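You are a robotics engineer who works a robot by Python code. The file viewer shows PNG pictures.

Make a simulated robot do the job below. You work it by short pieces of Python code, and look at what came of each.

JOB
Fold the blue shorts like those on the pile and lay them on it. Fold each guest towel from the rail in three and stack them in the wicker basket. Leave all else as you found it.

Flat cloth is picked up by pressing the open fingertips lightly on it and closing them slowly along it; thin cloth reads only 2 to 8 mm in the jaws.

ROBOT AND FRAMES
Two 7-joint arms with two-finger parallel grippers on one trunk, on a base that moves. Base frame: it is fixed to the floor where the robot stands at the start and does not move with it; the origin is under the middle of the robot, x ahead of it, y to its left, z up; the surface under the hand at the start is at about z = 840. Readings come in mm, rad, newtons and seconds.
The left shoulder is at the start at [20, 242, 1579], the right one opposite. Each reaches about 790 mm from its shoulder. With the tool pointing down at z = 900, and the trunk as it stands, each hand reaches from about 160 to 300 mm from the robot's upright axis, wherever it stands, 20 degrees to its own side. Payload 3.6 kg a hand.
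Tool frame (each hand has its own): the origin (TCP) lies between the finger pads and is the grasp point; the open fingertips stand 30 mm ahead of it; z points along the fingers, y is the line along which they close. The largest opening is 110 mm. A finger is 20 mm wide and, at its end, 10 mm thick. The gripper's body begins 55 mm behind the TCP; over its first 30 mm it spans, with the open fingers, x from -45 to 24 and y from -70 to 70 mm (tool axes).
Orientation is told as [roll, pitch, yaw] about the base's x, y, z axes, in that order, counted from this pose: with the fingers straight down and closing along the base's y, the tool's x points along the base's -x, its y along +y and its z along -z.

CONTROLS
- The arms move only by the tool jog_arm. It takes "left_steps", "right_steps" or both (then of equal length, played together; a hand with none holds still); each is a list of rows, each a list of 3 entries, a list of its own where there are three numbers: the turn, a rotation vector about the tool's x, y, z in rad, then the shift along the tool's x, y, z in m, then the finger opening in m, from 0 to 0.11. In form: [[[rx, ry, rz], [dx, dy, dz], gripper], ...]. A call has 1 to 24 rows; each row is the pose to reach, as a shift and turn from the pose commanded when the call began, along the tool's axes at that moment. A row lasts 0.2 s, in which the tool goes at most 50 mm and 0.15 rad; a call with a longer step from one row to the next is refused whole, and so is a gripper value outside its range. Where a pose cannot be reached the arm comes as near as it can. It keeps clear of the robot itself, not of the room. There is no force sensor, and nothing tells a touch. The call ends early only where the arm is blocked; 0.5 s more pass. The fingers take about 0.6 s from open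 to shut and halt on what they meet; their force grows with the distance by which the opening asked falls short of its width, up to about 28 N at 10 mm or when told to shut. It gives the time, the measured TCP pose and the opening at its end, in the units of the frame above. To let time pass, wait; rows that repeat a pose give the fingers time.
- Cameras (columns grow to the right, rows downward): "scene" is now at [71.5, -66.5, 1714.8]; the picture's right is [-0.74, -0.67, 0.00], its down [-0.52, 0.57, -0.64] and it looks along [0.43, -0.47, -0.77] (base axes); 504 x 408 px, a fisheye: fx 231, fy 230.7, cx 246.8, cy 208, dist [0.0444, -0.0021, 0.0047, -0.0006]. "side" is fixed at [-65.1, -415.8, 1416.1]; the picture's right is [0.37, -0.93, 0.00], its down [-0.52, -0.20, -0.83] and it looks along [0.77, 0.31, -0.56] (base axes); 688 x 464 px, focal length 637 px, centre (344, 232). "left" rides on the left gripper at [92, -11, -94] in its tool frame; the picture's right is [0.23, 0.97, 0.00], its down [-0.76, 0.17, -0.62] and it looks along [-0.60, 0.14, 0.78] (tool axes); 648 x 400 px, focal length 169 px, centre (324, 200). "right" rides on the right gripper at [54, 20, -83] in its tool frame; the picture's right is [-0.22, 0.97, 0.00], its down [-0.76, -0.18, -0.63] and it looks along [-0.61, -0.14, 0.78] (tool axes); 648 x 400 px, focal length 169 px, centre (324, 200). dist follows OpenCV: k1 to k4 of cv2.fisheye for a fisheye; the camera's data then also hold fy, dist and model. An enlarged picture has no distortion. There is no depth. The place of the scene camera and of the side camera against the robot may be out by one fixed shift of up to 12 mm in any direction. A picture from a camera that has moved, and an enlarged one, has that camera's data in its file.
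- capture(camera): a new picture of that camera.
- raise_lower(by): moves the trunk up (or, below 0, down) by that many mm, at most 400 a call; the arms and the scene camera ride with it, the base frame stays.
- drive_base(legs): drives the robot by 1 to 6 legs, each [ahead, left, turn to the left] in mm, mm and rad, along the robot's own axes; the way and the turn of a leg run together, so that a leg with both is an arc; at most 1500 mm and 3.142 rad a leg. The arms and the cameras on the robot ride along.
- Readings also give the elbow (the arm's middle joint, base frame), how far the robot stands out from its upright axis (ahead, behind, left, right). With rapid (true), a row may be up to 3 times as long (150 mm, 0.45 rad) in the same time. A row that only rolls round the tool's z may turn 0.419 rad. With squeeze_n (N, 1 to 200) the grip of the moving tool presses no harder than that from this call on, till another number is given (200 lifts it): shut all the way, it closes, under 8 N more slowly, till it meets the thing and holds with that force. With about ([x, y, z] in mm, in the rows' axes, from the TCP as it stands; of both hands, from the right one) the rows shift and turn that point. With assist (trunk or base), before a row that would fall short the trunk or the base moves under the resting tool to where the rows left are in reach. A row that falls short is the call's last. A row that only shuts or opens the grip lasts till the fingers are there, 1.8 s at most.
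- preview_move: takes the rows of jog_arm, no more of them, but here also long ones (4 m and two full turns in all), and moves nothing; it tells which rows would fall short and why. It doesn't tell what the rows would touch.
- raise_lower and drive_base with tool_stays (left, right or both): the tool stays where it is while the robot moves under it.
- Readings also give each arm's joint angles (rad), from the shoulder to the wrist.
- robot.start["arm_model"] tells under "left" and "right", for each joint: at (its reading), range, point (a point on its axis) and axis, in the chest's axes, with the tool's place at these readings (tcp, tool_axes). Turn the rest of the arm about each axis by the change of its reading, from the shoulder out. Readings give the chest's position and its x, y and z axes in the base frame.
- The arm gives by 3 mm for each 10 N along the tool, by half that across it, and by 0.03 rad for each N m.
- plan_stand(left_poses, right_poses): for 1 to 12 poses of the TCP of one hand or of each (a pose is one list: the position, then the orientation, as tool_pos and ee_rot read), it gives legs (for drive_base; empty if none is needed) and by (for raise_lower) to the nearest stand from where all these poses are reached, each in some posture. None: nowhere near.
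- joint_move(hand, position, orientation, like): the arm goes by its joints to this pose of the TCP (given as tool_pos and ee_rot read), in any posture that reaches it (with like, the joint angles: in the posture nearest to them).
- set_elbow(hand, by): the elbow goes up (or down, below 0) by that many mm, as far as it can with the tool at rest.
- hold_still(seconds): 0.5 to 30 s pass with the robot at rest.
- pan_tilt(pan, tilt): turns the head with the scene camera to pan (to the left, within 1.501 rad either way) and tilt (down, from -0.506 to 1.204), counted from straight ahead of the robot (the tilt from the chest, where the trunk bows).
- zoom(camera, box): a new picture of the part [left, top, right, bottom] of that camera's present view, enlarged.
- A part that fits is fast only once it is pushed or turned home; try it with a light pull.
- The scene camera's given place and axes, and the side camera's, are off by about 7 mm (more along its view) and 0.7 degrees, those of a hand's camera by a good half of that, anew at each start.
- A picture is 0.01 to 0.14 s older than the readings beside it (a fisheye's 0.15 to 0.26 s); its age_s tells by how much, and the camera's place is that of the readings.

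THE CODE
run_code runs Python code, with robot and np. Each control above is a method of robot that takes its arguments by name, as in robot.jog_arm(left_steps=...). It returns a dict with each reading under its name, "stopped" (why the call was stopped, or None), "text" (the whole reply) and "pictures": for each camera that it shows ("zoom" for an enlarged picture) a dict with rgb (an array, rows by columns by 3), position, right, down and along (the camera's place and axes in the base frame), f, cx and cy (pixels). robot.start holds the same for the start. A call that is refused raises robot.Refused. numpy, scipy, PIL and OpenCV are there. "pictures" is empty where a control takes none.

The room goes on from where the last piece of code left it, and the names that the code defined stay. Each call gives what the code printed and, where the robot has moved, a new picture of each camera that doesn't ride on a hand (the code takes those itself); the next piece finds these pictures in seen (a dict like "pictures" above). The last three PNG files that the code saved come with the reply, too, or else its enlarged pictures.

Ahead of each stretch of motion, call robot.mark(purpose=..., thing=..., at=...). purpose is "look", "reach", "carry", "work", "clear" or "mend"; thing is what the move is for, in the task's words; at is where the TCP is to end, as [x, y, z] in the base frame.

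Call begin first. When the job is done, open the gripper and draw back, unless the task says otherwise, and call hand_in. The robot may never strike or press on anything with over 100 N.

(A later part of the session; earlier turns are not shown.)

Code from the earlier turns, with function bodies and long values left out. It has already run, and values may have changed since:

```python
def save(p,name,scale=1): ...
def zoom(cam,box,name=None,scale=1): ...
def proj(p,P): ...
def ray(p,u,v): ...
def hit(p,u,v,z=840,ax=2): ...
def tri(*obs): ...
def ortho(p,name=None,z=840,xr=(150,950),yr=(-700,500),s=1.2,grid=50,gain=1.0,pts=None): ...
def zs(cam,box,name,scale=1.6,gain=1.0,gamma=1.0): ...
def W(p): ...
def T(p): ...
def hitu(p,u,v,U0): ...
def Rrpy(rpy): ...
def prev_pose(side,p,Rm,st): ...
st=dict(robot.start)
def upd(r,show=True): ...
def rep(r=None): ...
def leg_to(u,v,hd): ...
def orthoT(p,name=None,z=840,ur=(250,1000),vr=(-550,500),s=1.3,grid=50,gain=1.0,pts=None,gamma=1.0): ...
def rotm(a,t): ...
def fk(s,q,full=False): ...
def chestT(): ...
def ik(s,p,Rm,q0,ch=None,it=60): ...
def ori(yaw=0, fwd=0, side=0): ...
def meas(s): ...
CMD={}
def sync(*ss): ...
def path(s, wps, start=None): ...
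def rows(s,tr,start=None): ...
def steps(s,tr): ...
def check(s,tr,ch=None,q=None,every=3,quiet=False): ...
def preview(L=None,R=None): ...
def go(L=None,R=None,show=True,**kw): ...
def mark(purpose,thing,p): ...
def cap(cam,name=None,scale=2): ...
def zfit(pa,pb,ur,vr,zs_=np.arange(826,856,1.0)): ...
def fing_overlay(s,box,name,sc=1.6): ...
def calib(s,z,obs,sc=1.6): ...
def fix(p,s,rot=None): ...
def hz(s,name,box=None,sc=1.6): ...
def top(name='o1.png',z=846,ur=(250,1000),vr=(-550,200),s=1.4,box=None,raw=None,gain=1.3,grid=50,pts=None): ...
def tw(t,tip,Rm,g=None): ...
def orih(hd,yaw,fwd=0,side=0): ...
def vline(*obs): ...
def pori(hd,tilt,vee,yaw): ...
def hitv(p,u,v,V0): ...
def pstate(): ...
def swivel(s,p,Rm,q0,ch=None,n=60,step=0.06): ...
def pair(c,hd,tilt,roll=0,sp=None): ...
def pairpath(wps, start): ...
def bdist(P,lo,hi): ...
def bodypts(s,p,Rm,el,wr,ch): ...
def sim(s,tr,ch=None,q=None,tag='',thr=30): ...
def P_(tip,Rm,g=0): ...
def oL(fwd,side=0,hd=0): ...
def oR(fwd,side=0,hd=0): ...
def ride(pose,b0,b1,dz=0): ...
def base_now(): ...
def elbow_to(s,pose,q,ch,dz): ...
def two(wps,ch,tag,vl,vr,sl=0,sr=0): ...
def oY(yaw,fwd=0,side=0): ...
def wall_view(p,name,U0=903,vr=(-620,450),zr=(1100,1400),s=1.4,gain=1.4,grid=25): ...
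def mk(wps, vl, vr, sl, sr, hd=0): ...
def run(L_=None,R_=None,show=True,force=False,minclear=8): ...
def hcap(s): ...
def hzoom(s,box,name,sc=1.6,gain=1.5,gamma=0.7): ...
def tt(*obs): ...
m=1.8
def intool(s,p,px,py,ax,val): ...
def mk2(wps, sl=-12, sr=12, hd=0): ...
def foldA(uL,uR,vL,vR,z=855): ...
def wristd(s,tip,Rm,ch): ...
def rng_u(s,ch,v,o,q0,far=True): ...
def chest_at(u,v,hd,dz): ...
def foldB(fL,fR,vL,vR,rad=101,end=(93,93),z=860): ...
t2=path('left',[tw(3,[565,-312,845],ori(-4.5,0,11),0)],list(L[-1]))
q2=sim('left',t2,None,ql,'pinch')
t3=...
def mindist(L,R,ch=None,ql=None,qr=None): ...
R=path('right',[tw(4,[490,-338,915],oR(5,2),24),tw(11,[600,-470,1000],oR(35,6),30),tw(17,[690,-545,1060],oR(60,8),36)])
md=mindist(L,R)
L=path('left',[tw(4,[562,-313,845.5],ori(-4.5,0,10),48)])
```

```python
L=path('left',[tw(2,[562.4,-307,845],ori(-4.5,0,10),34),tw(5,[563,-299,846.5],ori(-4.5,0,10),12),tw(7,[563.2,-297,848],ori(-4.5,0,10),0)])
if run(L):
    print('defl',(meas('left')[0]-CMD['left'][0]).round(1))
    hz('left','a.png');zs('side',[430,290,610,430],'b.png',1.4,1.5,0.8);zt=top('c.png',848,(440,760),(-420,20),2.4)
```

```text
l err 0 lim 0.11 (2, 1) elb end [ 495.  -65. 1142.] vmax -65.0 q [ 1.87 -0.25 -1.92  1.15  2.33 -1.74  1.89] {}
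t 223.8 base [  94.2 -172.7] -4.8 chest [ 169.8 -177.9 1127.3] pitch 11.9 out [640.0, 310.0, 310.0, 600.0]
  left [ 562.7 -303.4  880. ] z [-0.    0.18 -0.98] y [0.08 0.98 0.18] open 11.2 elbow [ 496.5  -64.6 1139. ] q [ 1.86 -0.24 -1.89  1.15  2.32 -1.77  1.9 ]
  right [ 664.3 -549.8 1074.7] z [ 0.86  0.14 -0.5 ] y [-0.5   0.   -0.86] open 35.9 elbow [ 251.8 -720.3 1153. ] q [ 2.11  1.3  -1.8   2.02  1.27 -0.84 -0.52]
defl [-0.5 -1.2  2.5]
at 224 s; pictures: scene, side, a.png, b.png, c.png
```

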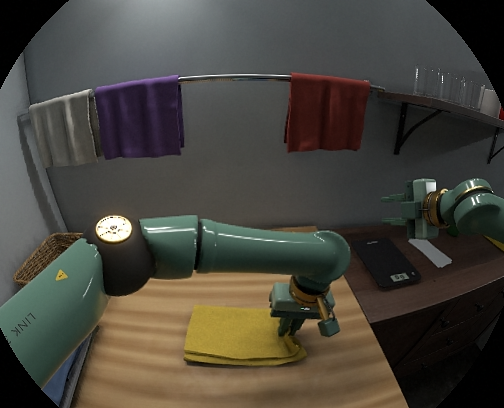

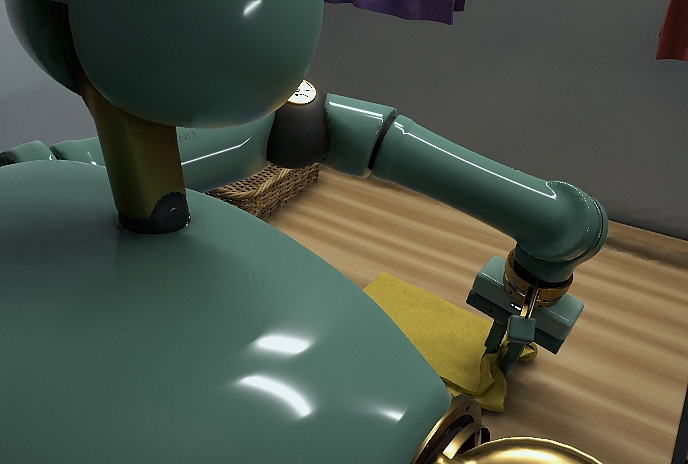

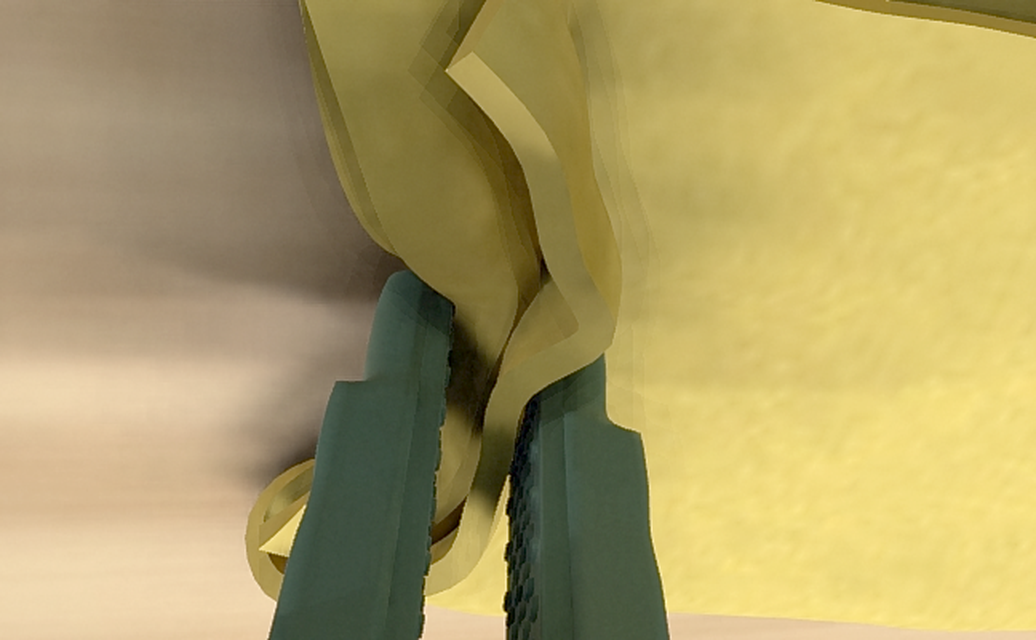

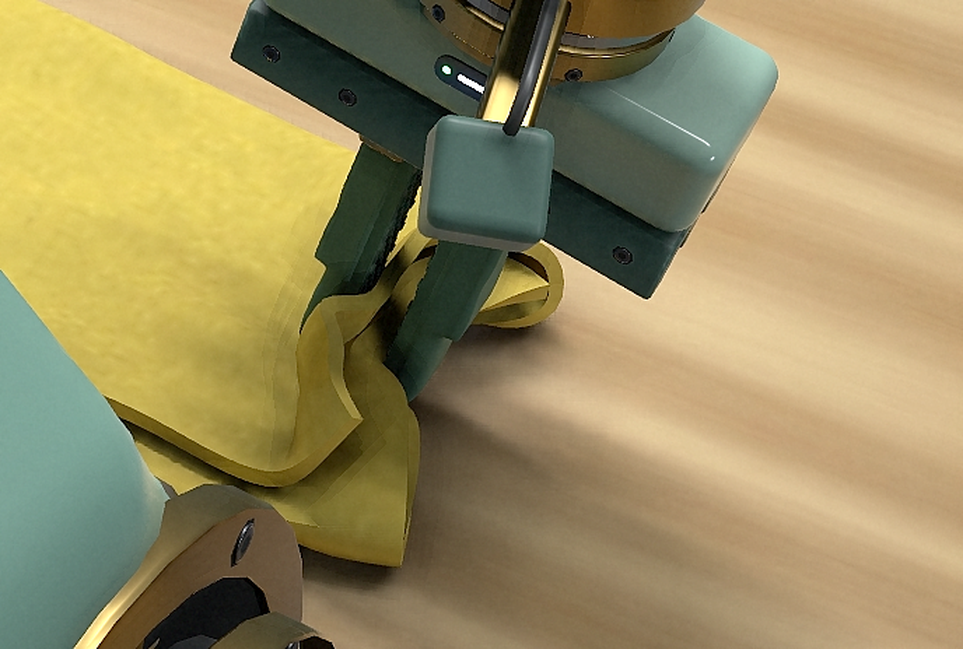

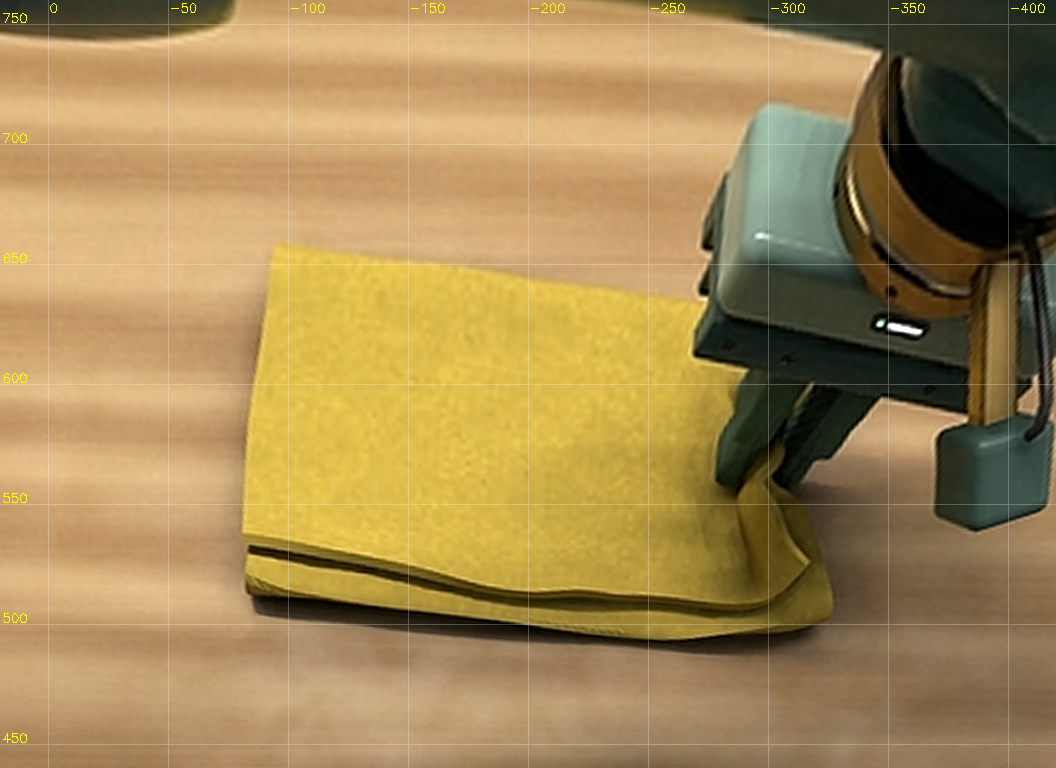

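```python
L=path('left',[tw(5,[570,-270,935],ori(-4,0,9),0),tw(12,[595,-165,1080],ori(-3,4,6),0)])
mark('carry','yellow guest towel',[753,210,895])
if run(L):
    cap('left','a.png',2);zs('scene',[170,160,370,390],'b.png',1.8,1.5,0.8);cap('right','c.png',2)
```

```text
l err 0 lim 0.17 (2, 1) elb end [ 486.   84. 1269.] vmax 84.0 q [ 2.28  0.24 -1.68  1.5   2.68 -2.12  2.  ] {}
t 226.7 base [  94.2 -172.7] -4.8 chest [ 170.9 -177.5 1126.9] pitch 12.0 out [640.0, 310.0, 350.0, 600.0]
  left [ 593.  -168.  1110.1] z [ 0.07  0.11 -0.99] y [0.05 0.99 0.11] open 10.3 elbow [ 478.9   83.  1281.9] q [ 2.33  0.23 -1.75  1.5   2.7  -2.05  1.94]
  right [ 665.1 -549.8 1074.2] z [ 0.86  0.14 -0.5 ] y [-0.5   0.   -0.86] open 35.9 elbow [ 252.  -721.5 1153.1] q [ 2.11  1.3  -1.8   2.02  1.28 -0.84 -0.52]
at 228 s; pictures: scene, side, a.png, b.png, c.png
```

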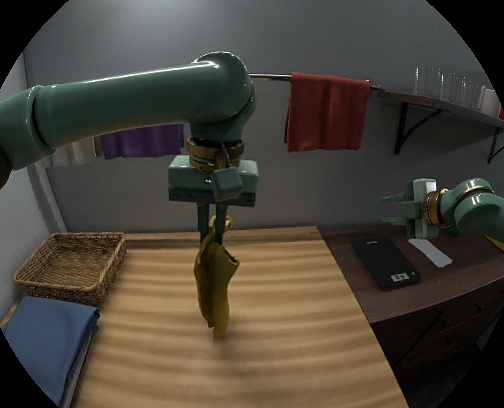

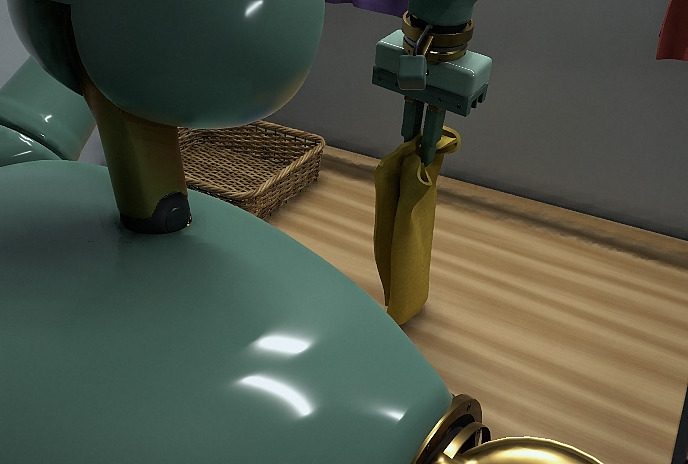

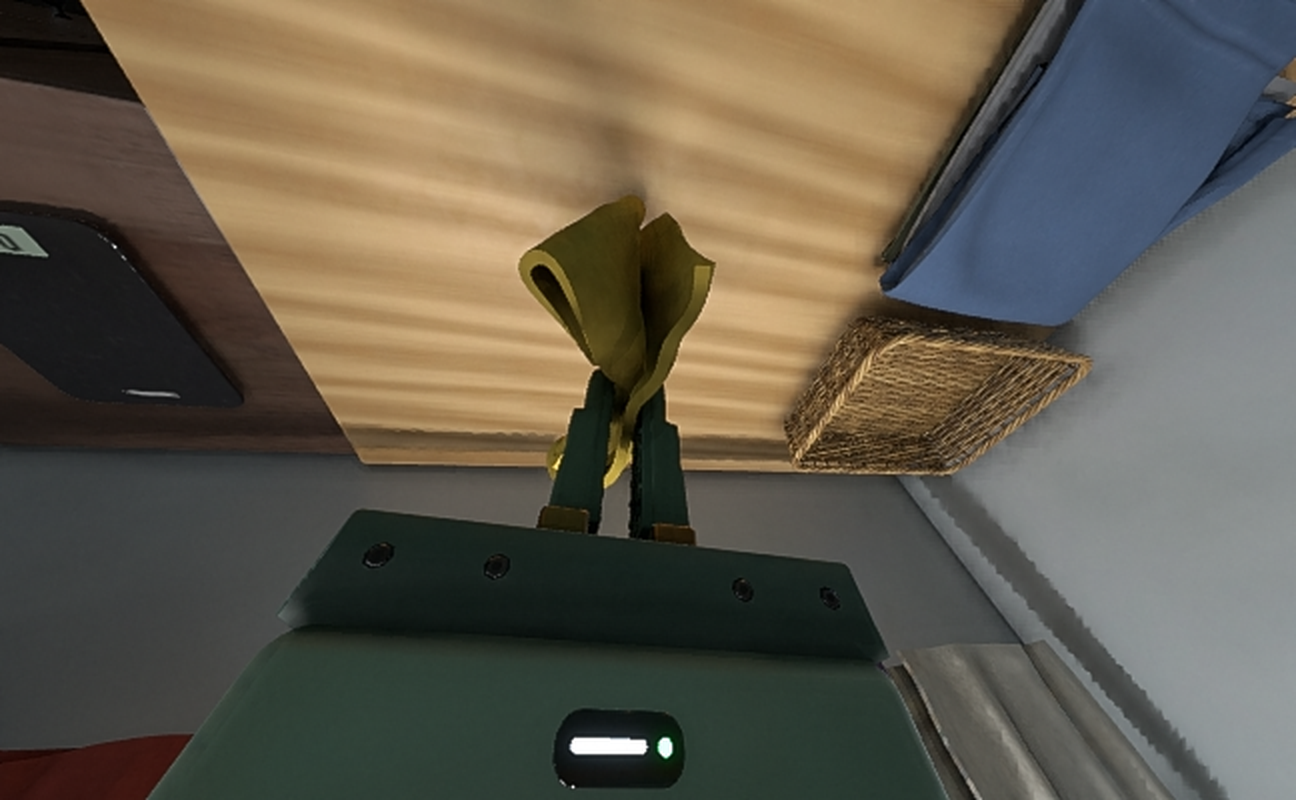

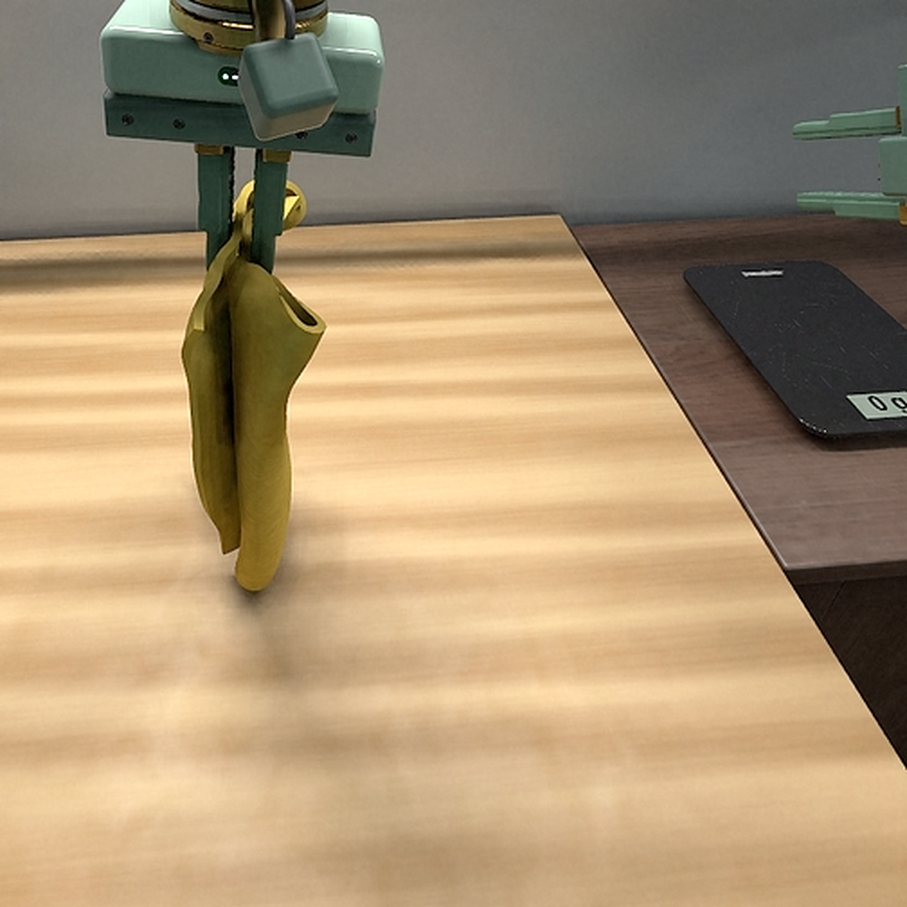

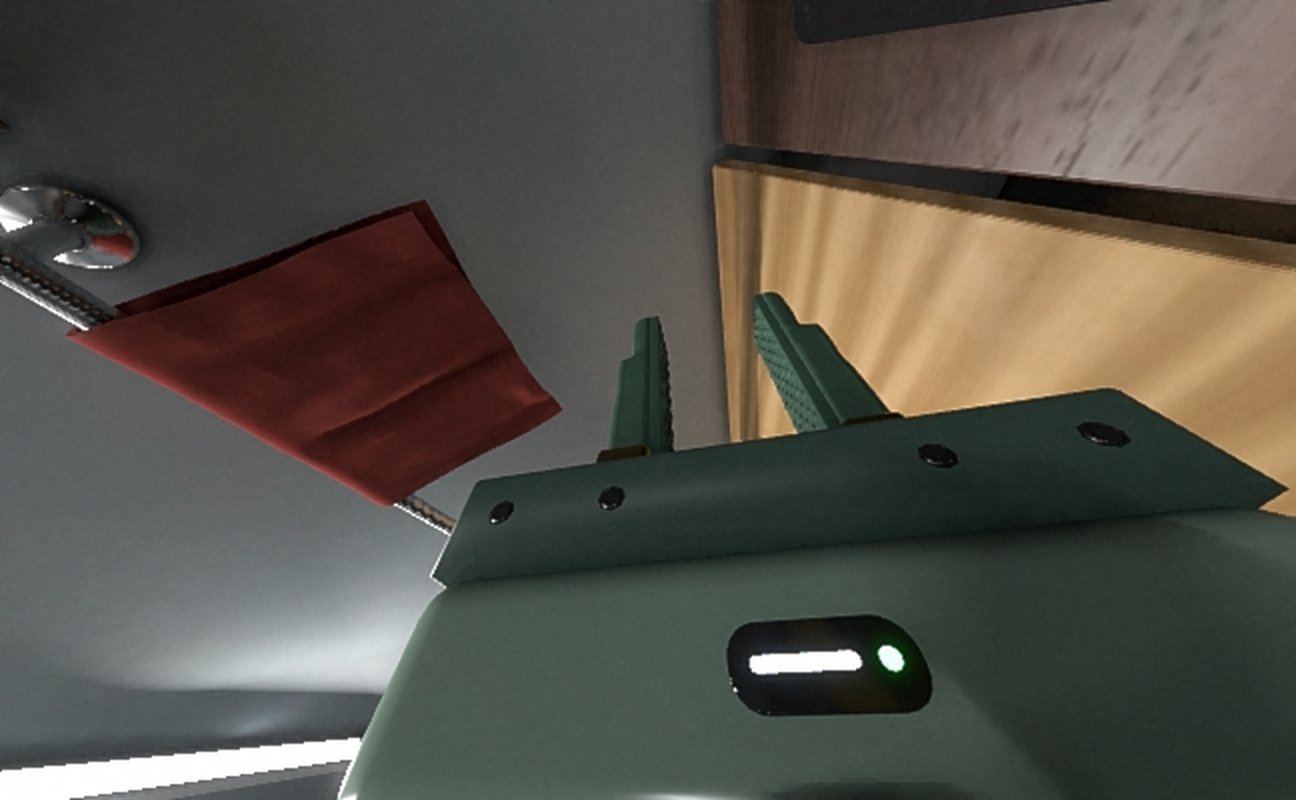

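```python
zy=zs('scene',[170,160,370,390],'b.png',1.8,1.5,0.8);sd=cap('side');hl=hcap('left')
zd=zs('side',[340,110,490,340],'a.png',1.6,1.5,0.8)
print('near bottom',tt((zy,255/m,590/m),(sd,402,324)))
print('far bottom',hitv(sd,428,300,-170),hitv(sd,428,300,-160))
print('top near',tt((zy,322/m,326/m),(hl,522/2,268/2)),'B corner',tt((zy,197/m,328/m),(hl,703/2,263/2)))
zb=top('c.png',920,(580,930),(80,500),2.2,gain=1.8,grid=25)
```

```text
near bottom (array([ 569.9, -159. ,  854.1]), [8.9, 8.9])
far bottom [ 647.5 -170.   847.2] [ 673.2 -160.   824.5]
top near (array([ 540.3, -200.8, 1089.1]), [3.6, 3.6]) B corner (array([ 529.3, -149.1, 1098.7]), [3.4, 3.4])
at 229 s; pictures: b.png, a.png, c.png
```

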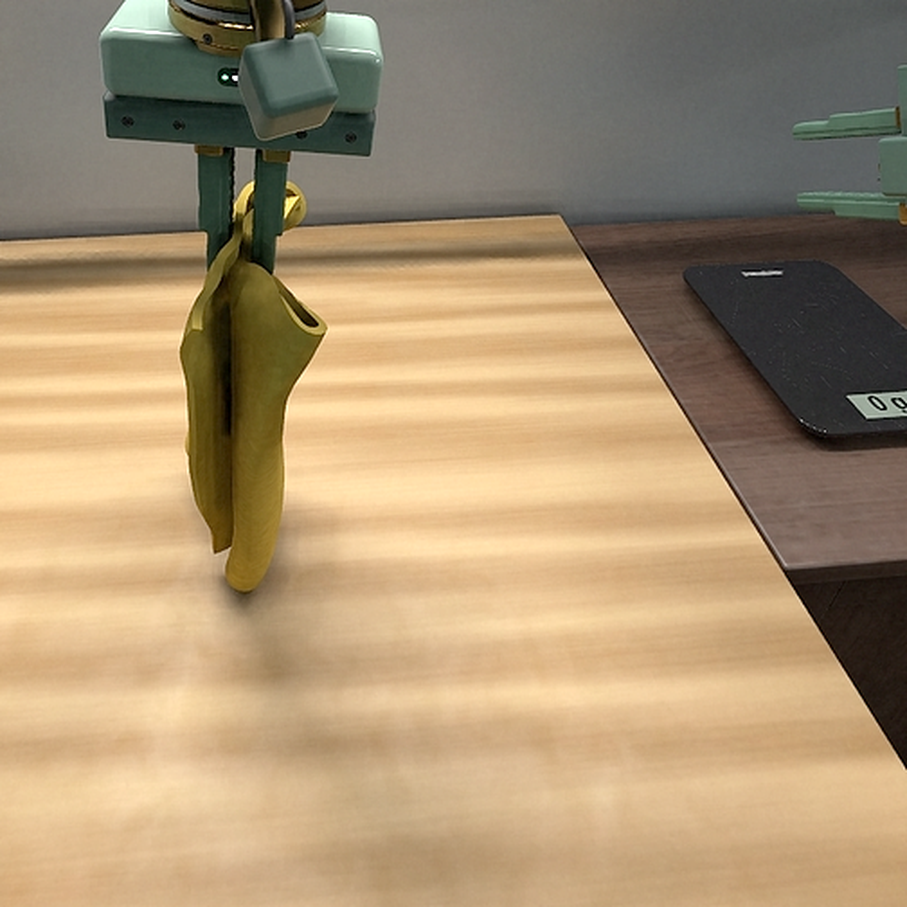

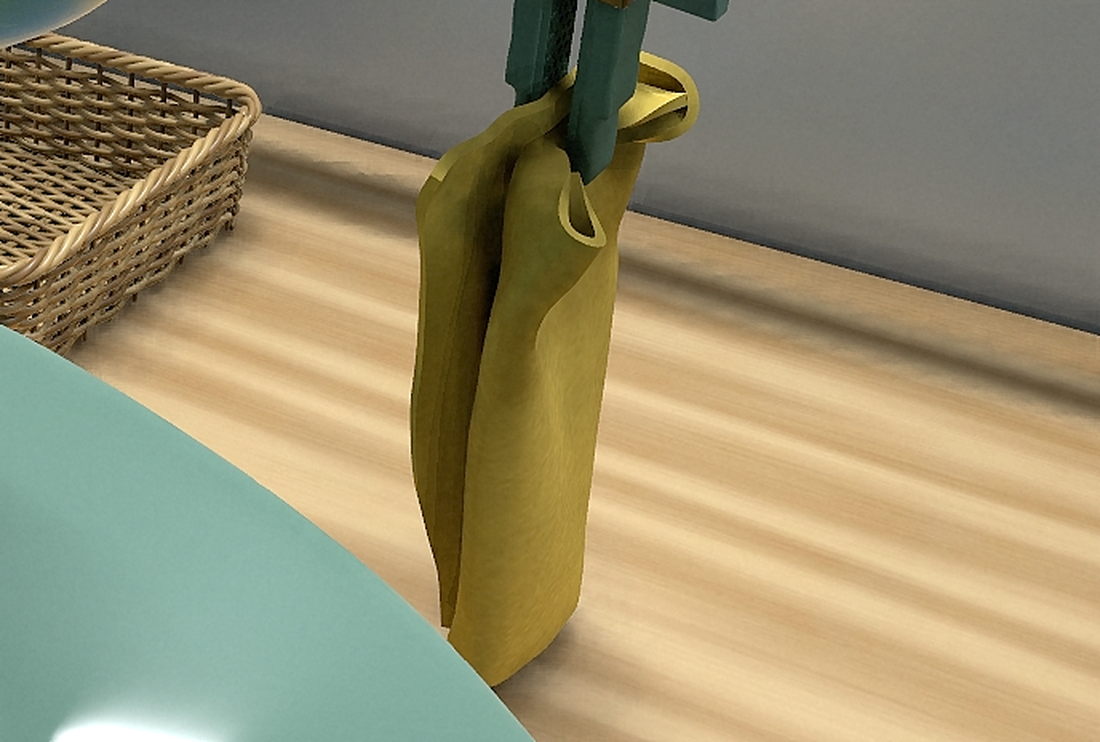

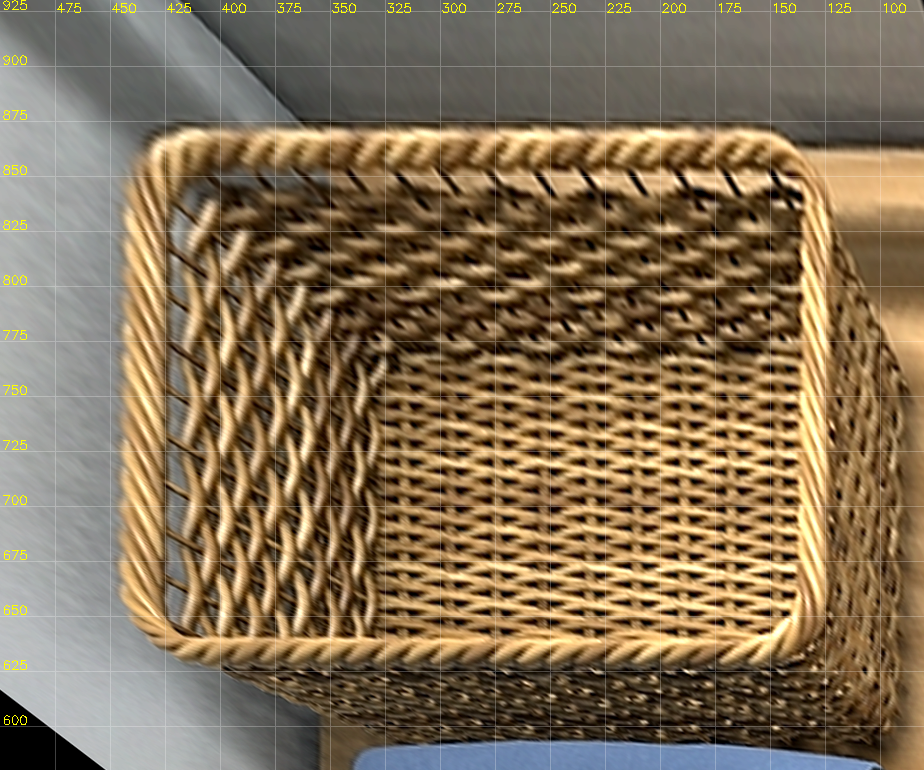

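```python
L=path('left',[tw(7,[675,5,1163],ori(-1,7,18),0),tw(13,[745,215,1168],ori(0,7,38),0),tw(20,[748,375,1095],ori(0,5,44),0)])
if run(L):
    hl=hcap('left');save(hl,'a.png',2);zs('scene',[10,130,180,330],'b.png',1.8,1.7,0.8);orthoT(hl,'c.png',920,(580,930),(80,500),2.2,25,1.5)
```

```text
l err 0 lim 0.04 (5, 6) elb end [ 453.  249. 1189.] vmax 249.0 q [ 2.08  0.81 -1.67  0.93  1.69 -2.26  0.86] {}
t 233.4 base [  94.2 -172.7] -4.8 chest [ 170.5 -177.3 1127.4] pitch 11.9 out [660.0, 310.0, 610.0, 600.0]
  left [ 746.2  354.6 1116.7] z [ 0.06  0.69 -0.72] y [-0.06  0.72  0.69] open 9.6 elbow [ 448.7  246.  1206. ] q [ 2.17  0.8  -1.88  0.92  1.78 -2.16  0.85]
  right [ 665.  -549.7 1074.4] z [ 0.86  0.14 -0.5 ] y [-0.5   0.   -0.86] open 35.9 elbow [ 251.8 -720.3 1153.1] q [ 2.11  1.3  -1.8   2.02  1.27 -0.84 -0.52]
at 234 s; pictures: scene, side, a.png, b.png, c.png
```

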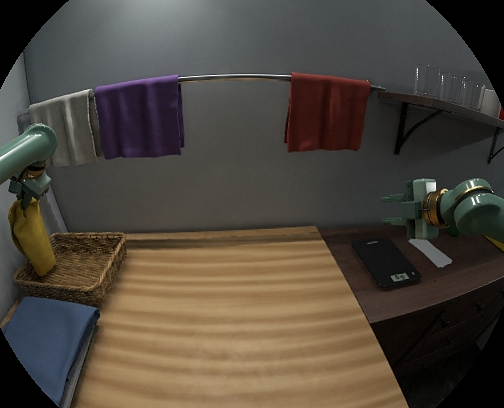

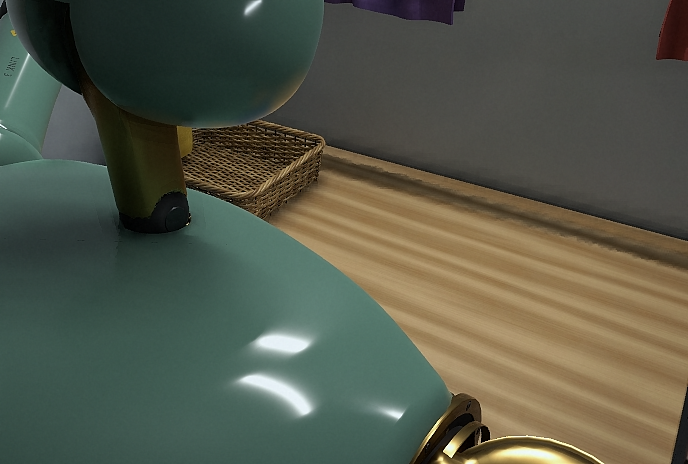

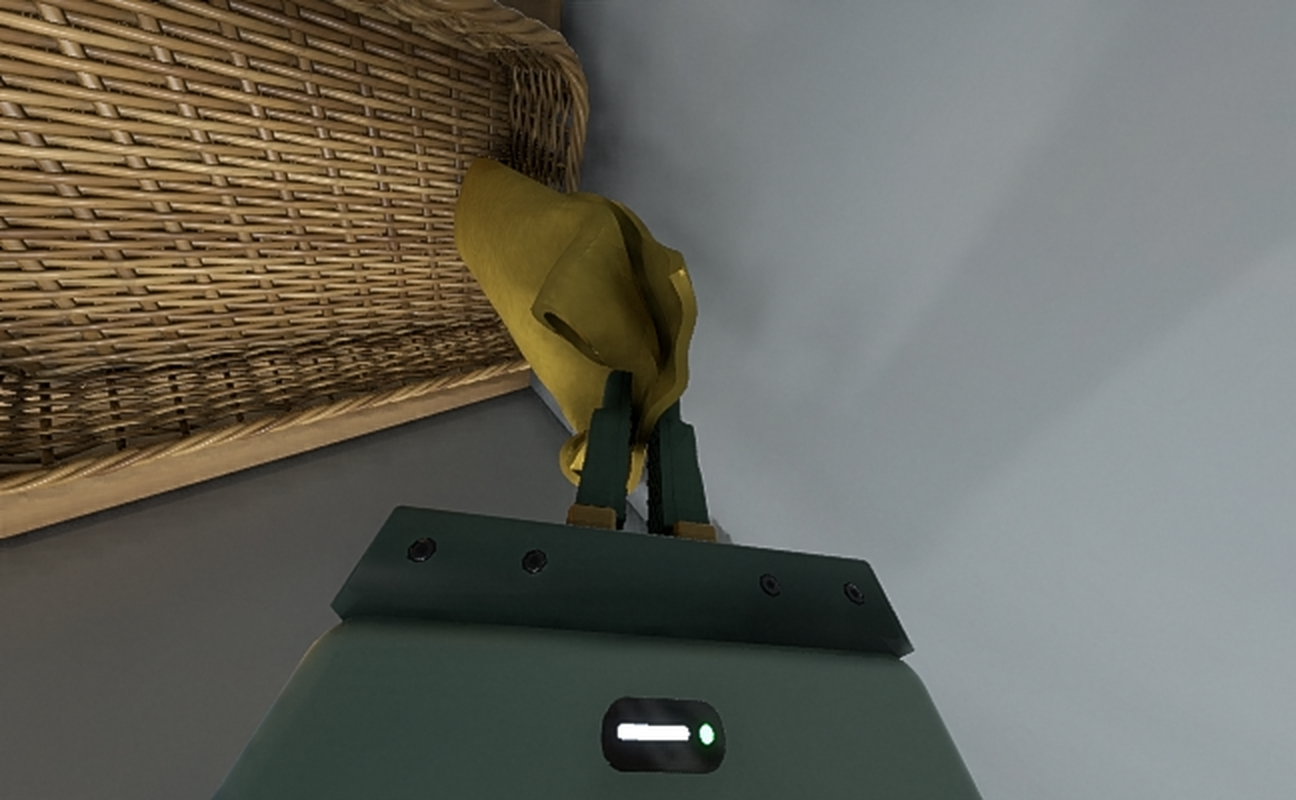

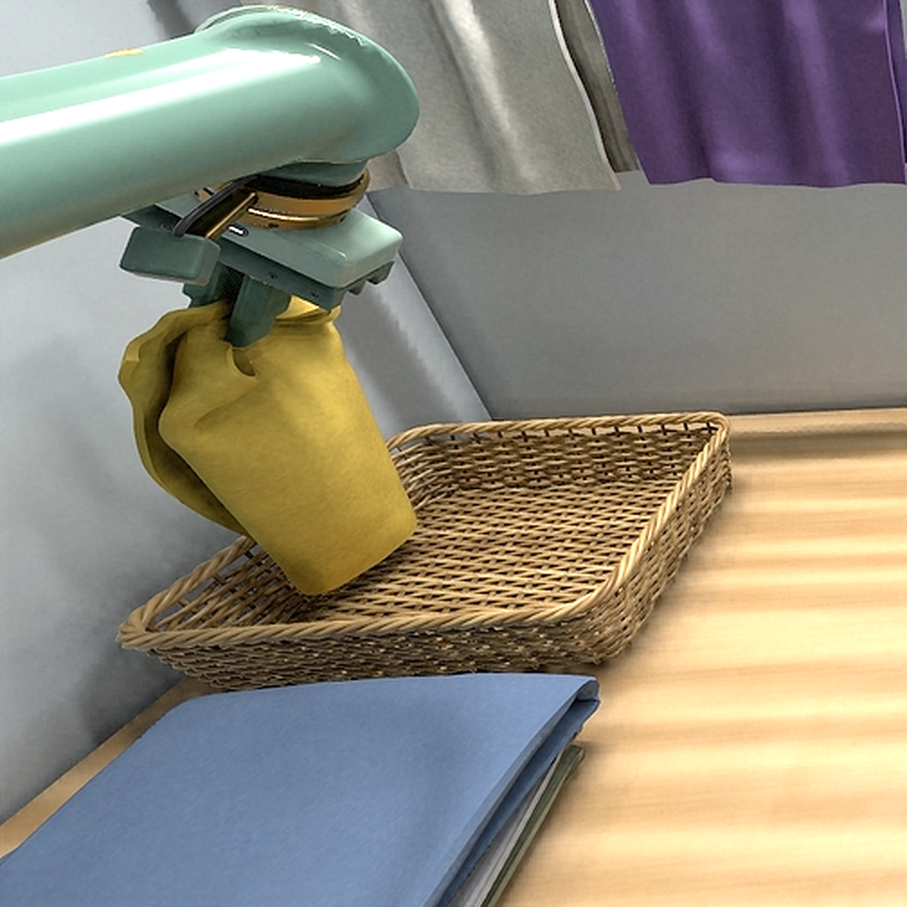

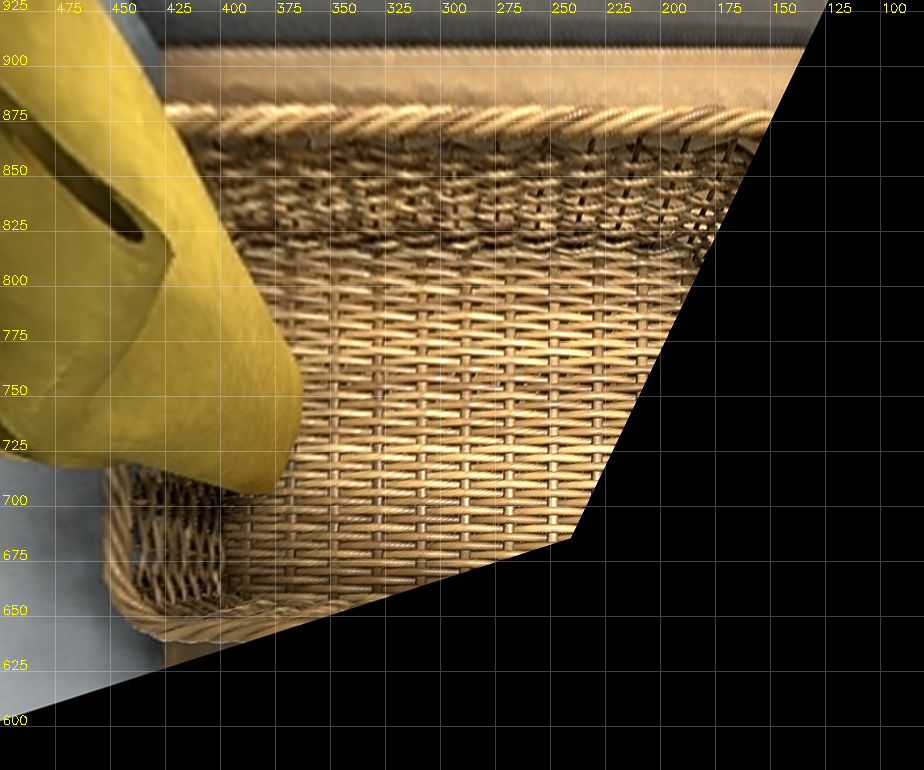

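```python
zy=zs('scene',[10,130,180,330],'b.png',1.8,1.7,0.8);zl=hzoom('left',[190,50,370,260],'a.png',1.6,1.4,0.8)
print('near',tt((zy,315/m,594/m),(hl,478/2,160/2)),'far',tt((zy,415/m,528/m),(hl,457/2,245/2)))
print('rim corner',tt((zy,122/m,637/m),(hl,575/2,50/2)))
```

```text
near (array([715.4, 402.8, 869.7]), [4.0, 4.0]) far (array([778. , 380.5, 873.7]), [0.3, 0.3])
rim corner (array([643.5, 440.1, 914. ]), [1.2, 1.2])
at 235 s; pictures: b.png, a.png
```

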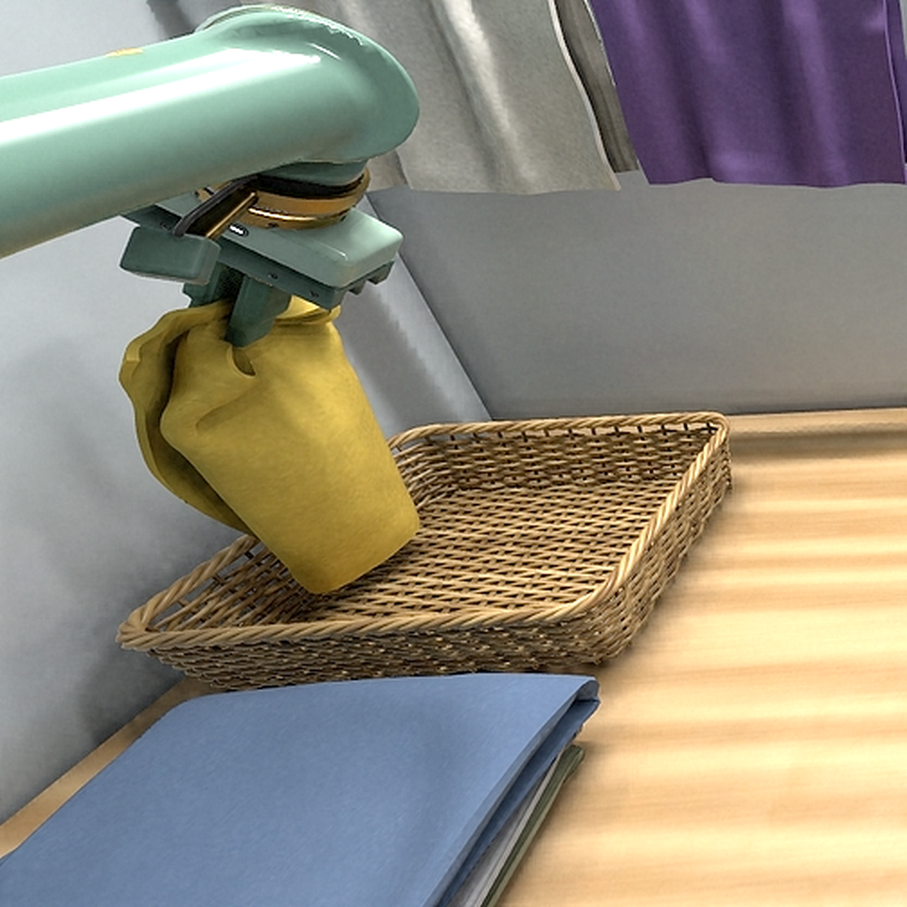

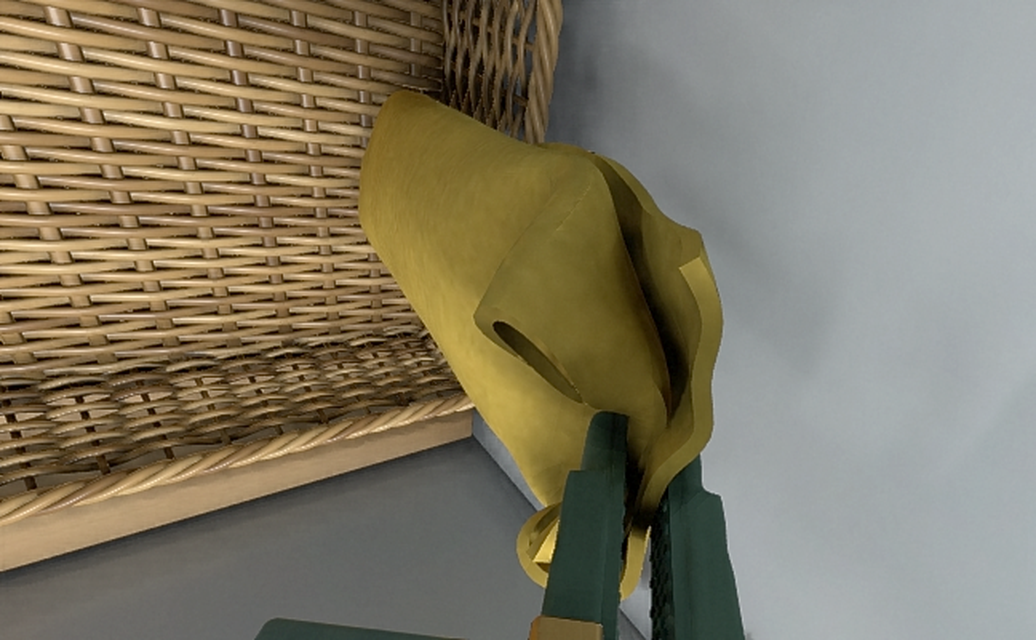

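```python
L=path('left',[tw(3,[750,368,1068],ori(0,4,41),0),tw(7,[753,326,1010],ori(0,3,34),0),tw(12,[755,258,932],ori(0,1,22),0),tw(17,[755,197,867],ori(0,0,11),0)])
if run(L):
    hl=hcap('left');save(hl,'a.png',2);zs('scene',[10,180,160,330],'b.png',1.8,1.7,0.8);orthoT(hl,'c.png',856,(600,900),(110,480),2.5,25,1.5)
```

```text
l err 0 lim 0.68 (3, 1) elb end [ 477.  226. 1121.] vmax 247.0 q [ 1.79  0.73 -1.75  1.    2.06 -1.81  0.94] {'br': (16, 'body', 16)}
t 238.5 base [  94.2 -172.7] -4.8 chest [ 170.5 -177.8 1127.5] pitch 11.9 out [690.0, 310.0, 500.0, 600.0]
  left [754.9 191.6 897.4] z [ 0.    0.19 -0.98] y [-0.01  0.98  0.19] open 9.3 elbow [ 475.   227.1 1118. ] q [ 1.77  0.73 -1.71  1.01  2.04 -1.83  0.96]
  right [ 664.7 -549.7 1074.5] z [ 0.86  0.14 -0.5 ] y [-0.5   0.   -0.86] open 35.9 elbow [ 251.8 -720.3 1153.1] q [ 2.11  1.3  -1.8   2.02  1.27 -0.84 -0.52]
at 239 s; pictures: scene, side, a.png, b.png, c.png
```

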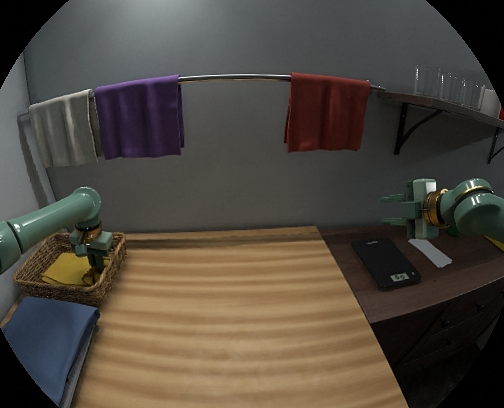

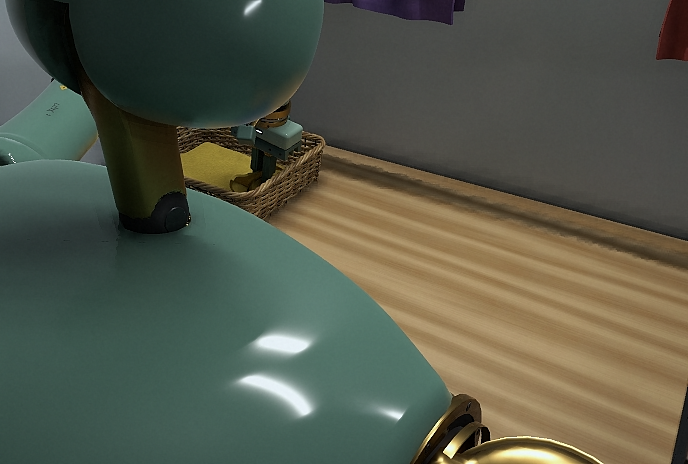

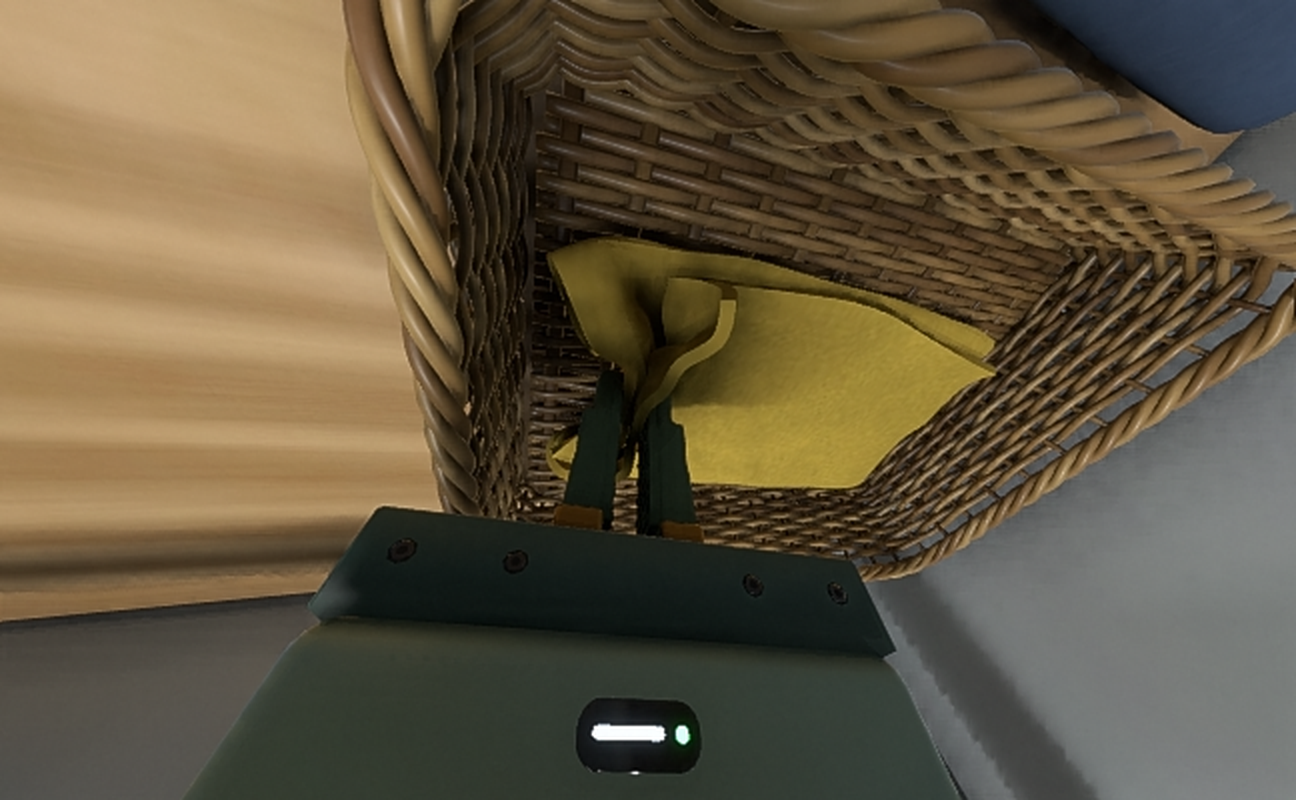

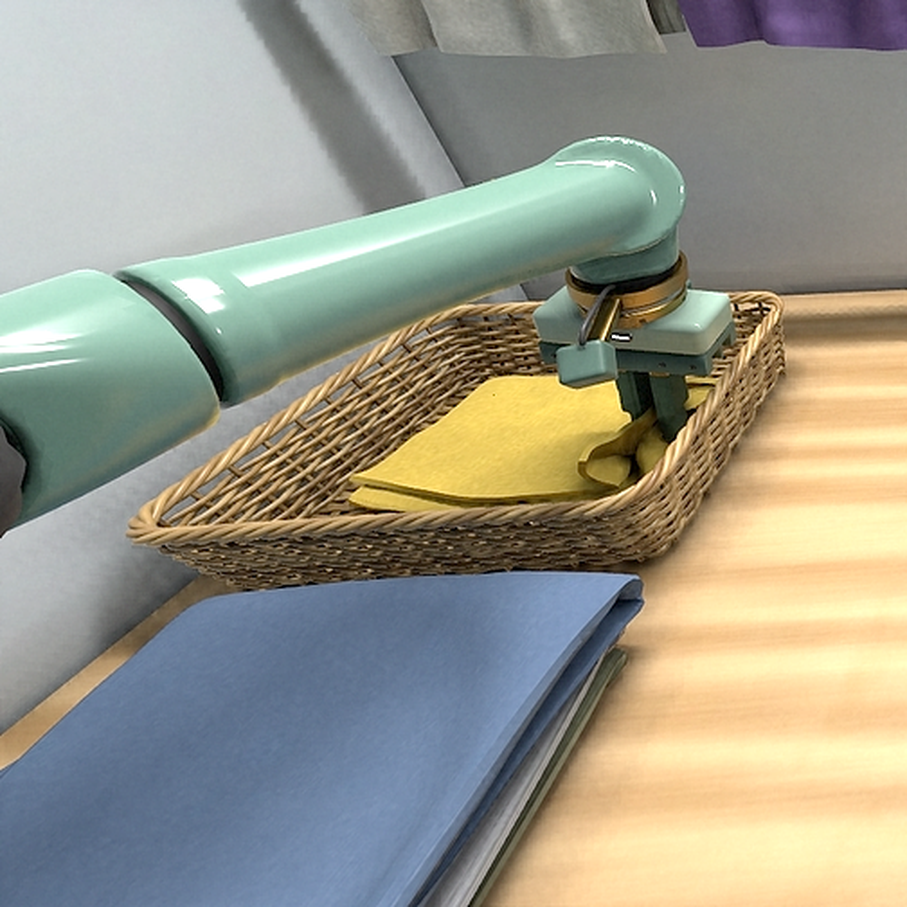

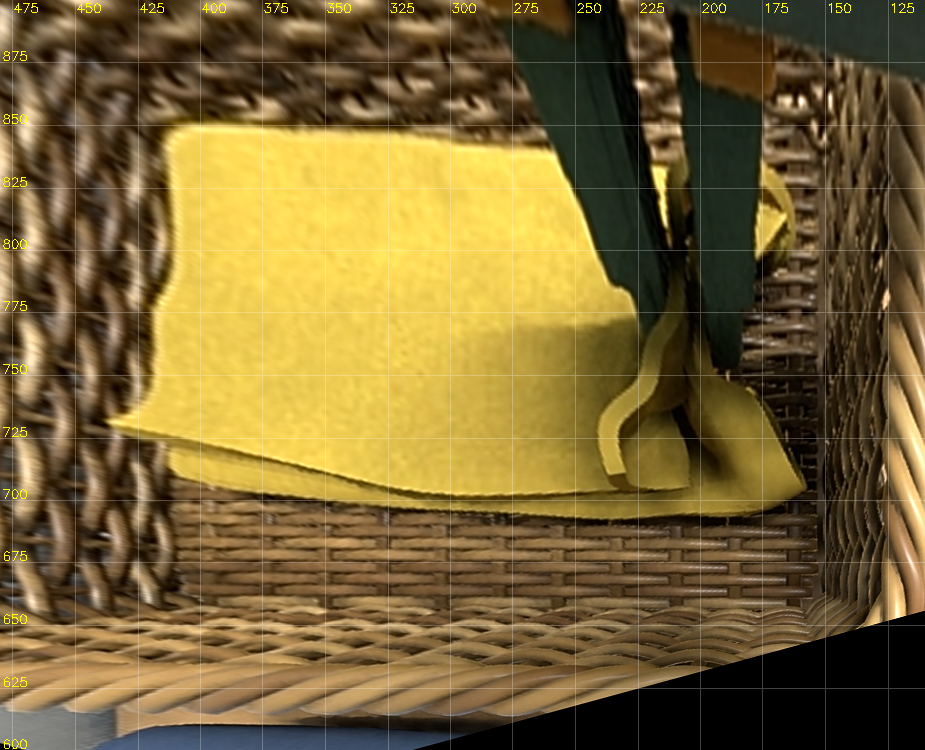

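```python
L=path('left',[tw(2,[754,192,866],ori(0,0,9),21),tw(6,[746,178,866],ori(0,0,3),17),tw(8,[743,177,885],ori(0,0,2),17),tw(12,[735,175,960],ori(-8,6,0),24)])
mark('clear','yellow guest towel',L[-1][0])
if run(L):
    hl=hcap('left');save(hl,'a.png',2);zs('scene',[10,200,150,320],'b.png',1.8,1.7,0.8);orthoT(hl,'c.png',856,(600,900),(110,480),2.5,25,1.5)
```

```text
l err 0 lim 0.67 (5, 12) elb end [ 441.  272. 1151.] vmax 272.0 q [ 1.91  0.91 -1.6   1.27  2.2  -1.91  0.92] {'br': (18, 'body', 1)}
t 241.6 base [  94.2 -172.7] -4.8 chest [ 170.6 -177.7 1127.7] pitch 11.9 out [640.0, 310.0, 540.0, 600.0]
  left [732.2 175.3 990.2] z [ 0.11  0.   -0.99] y [0.14 0.99 0.02] open 23.8 elbow [ 439.3  271.9 1154. ] q [ 1.93  0.91 -1.63  1.27  2.2  -1.89  0.91]
  right [ 664.9 -549.7 1074.4] z [ 0.86  0.14 -0.5 ] y [-0.5   0.   -0.86] open 35.9 elbow [ 251.9 -720.4 1154. ] q [ 2.11  1.3  -1.8   2.02  1.27 -0.84 -0.52]
at 242 s; pictures: scene, side, a.png, b.png, c.png
```

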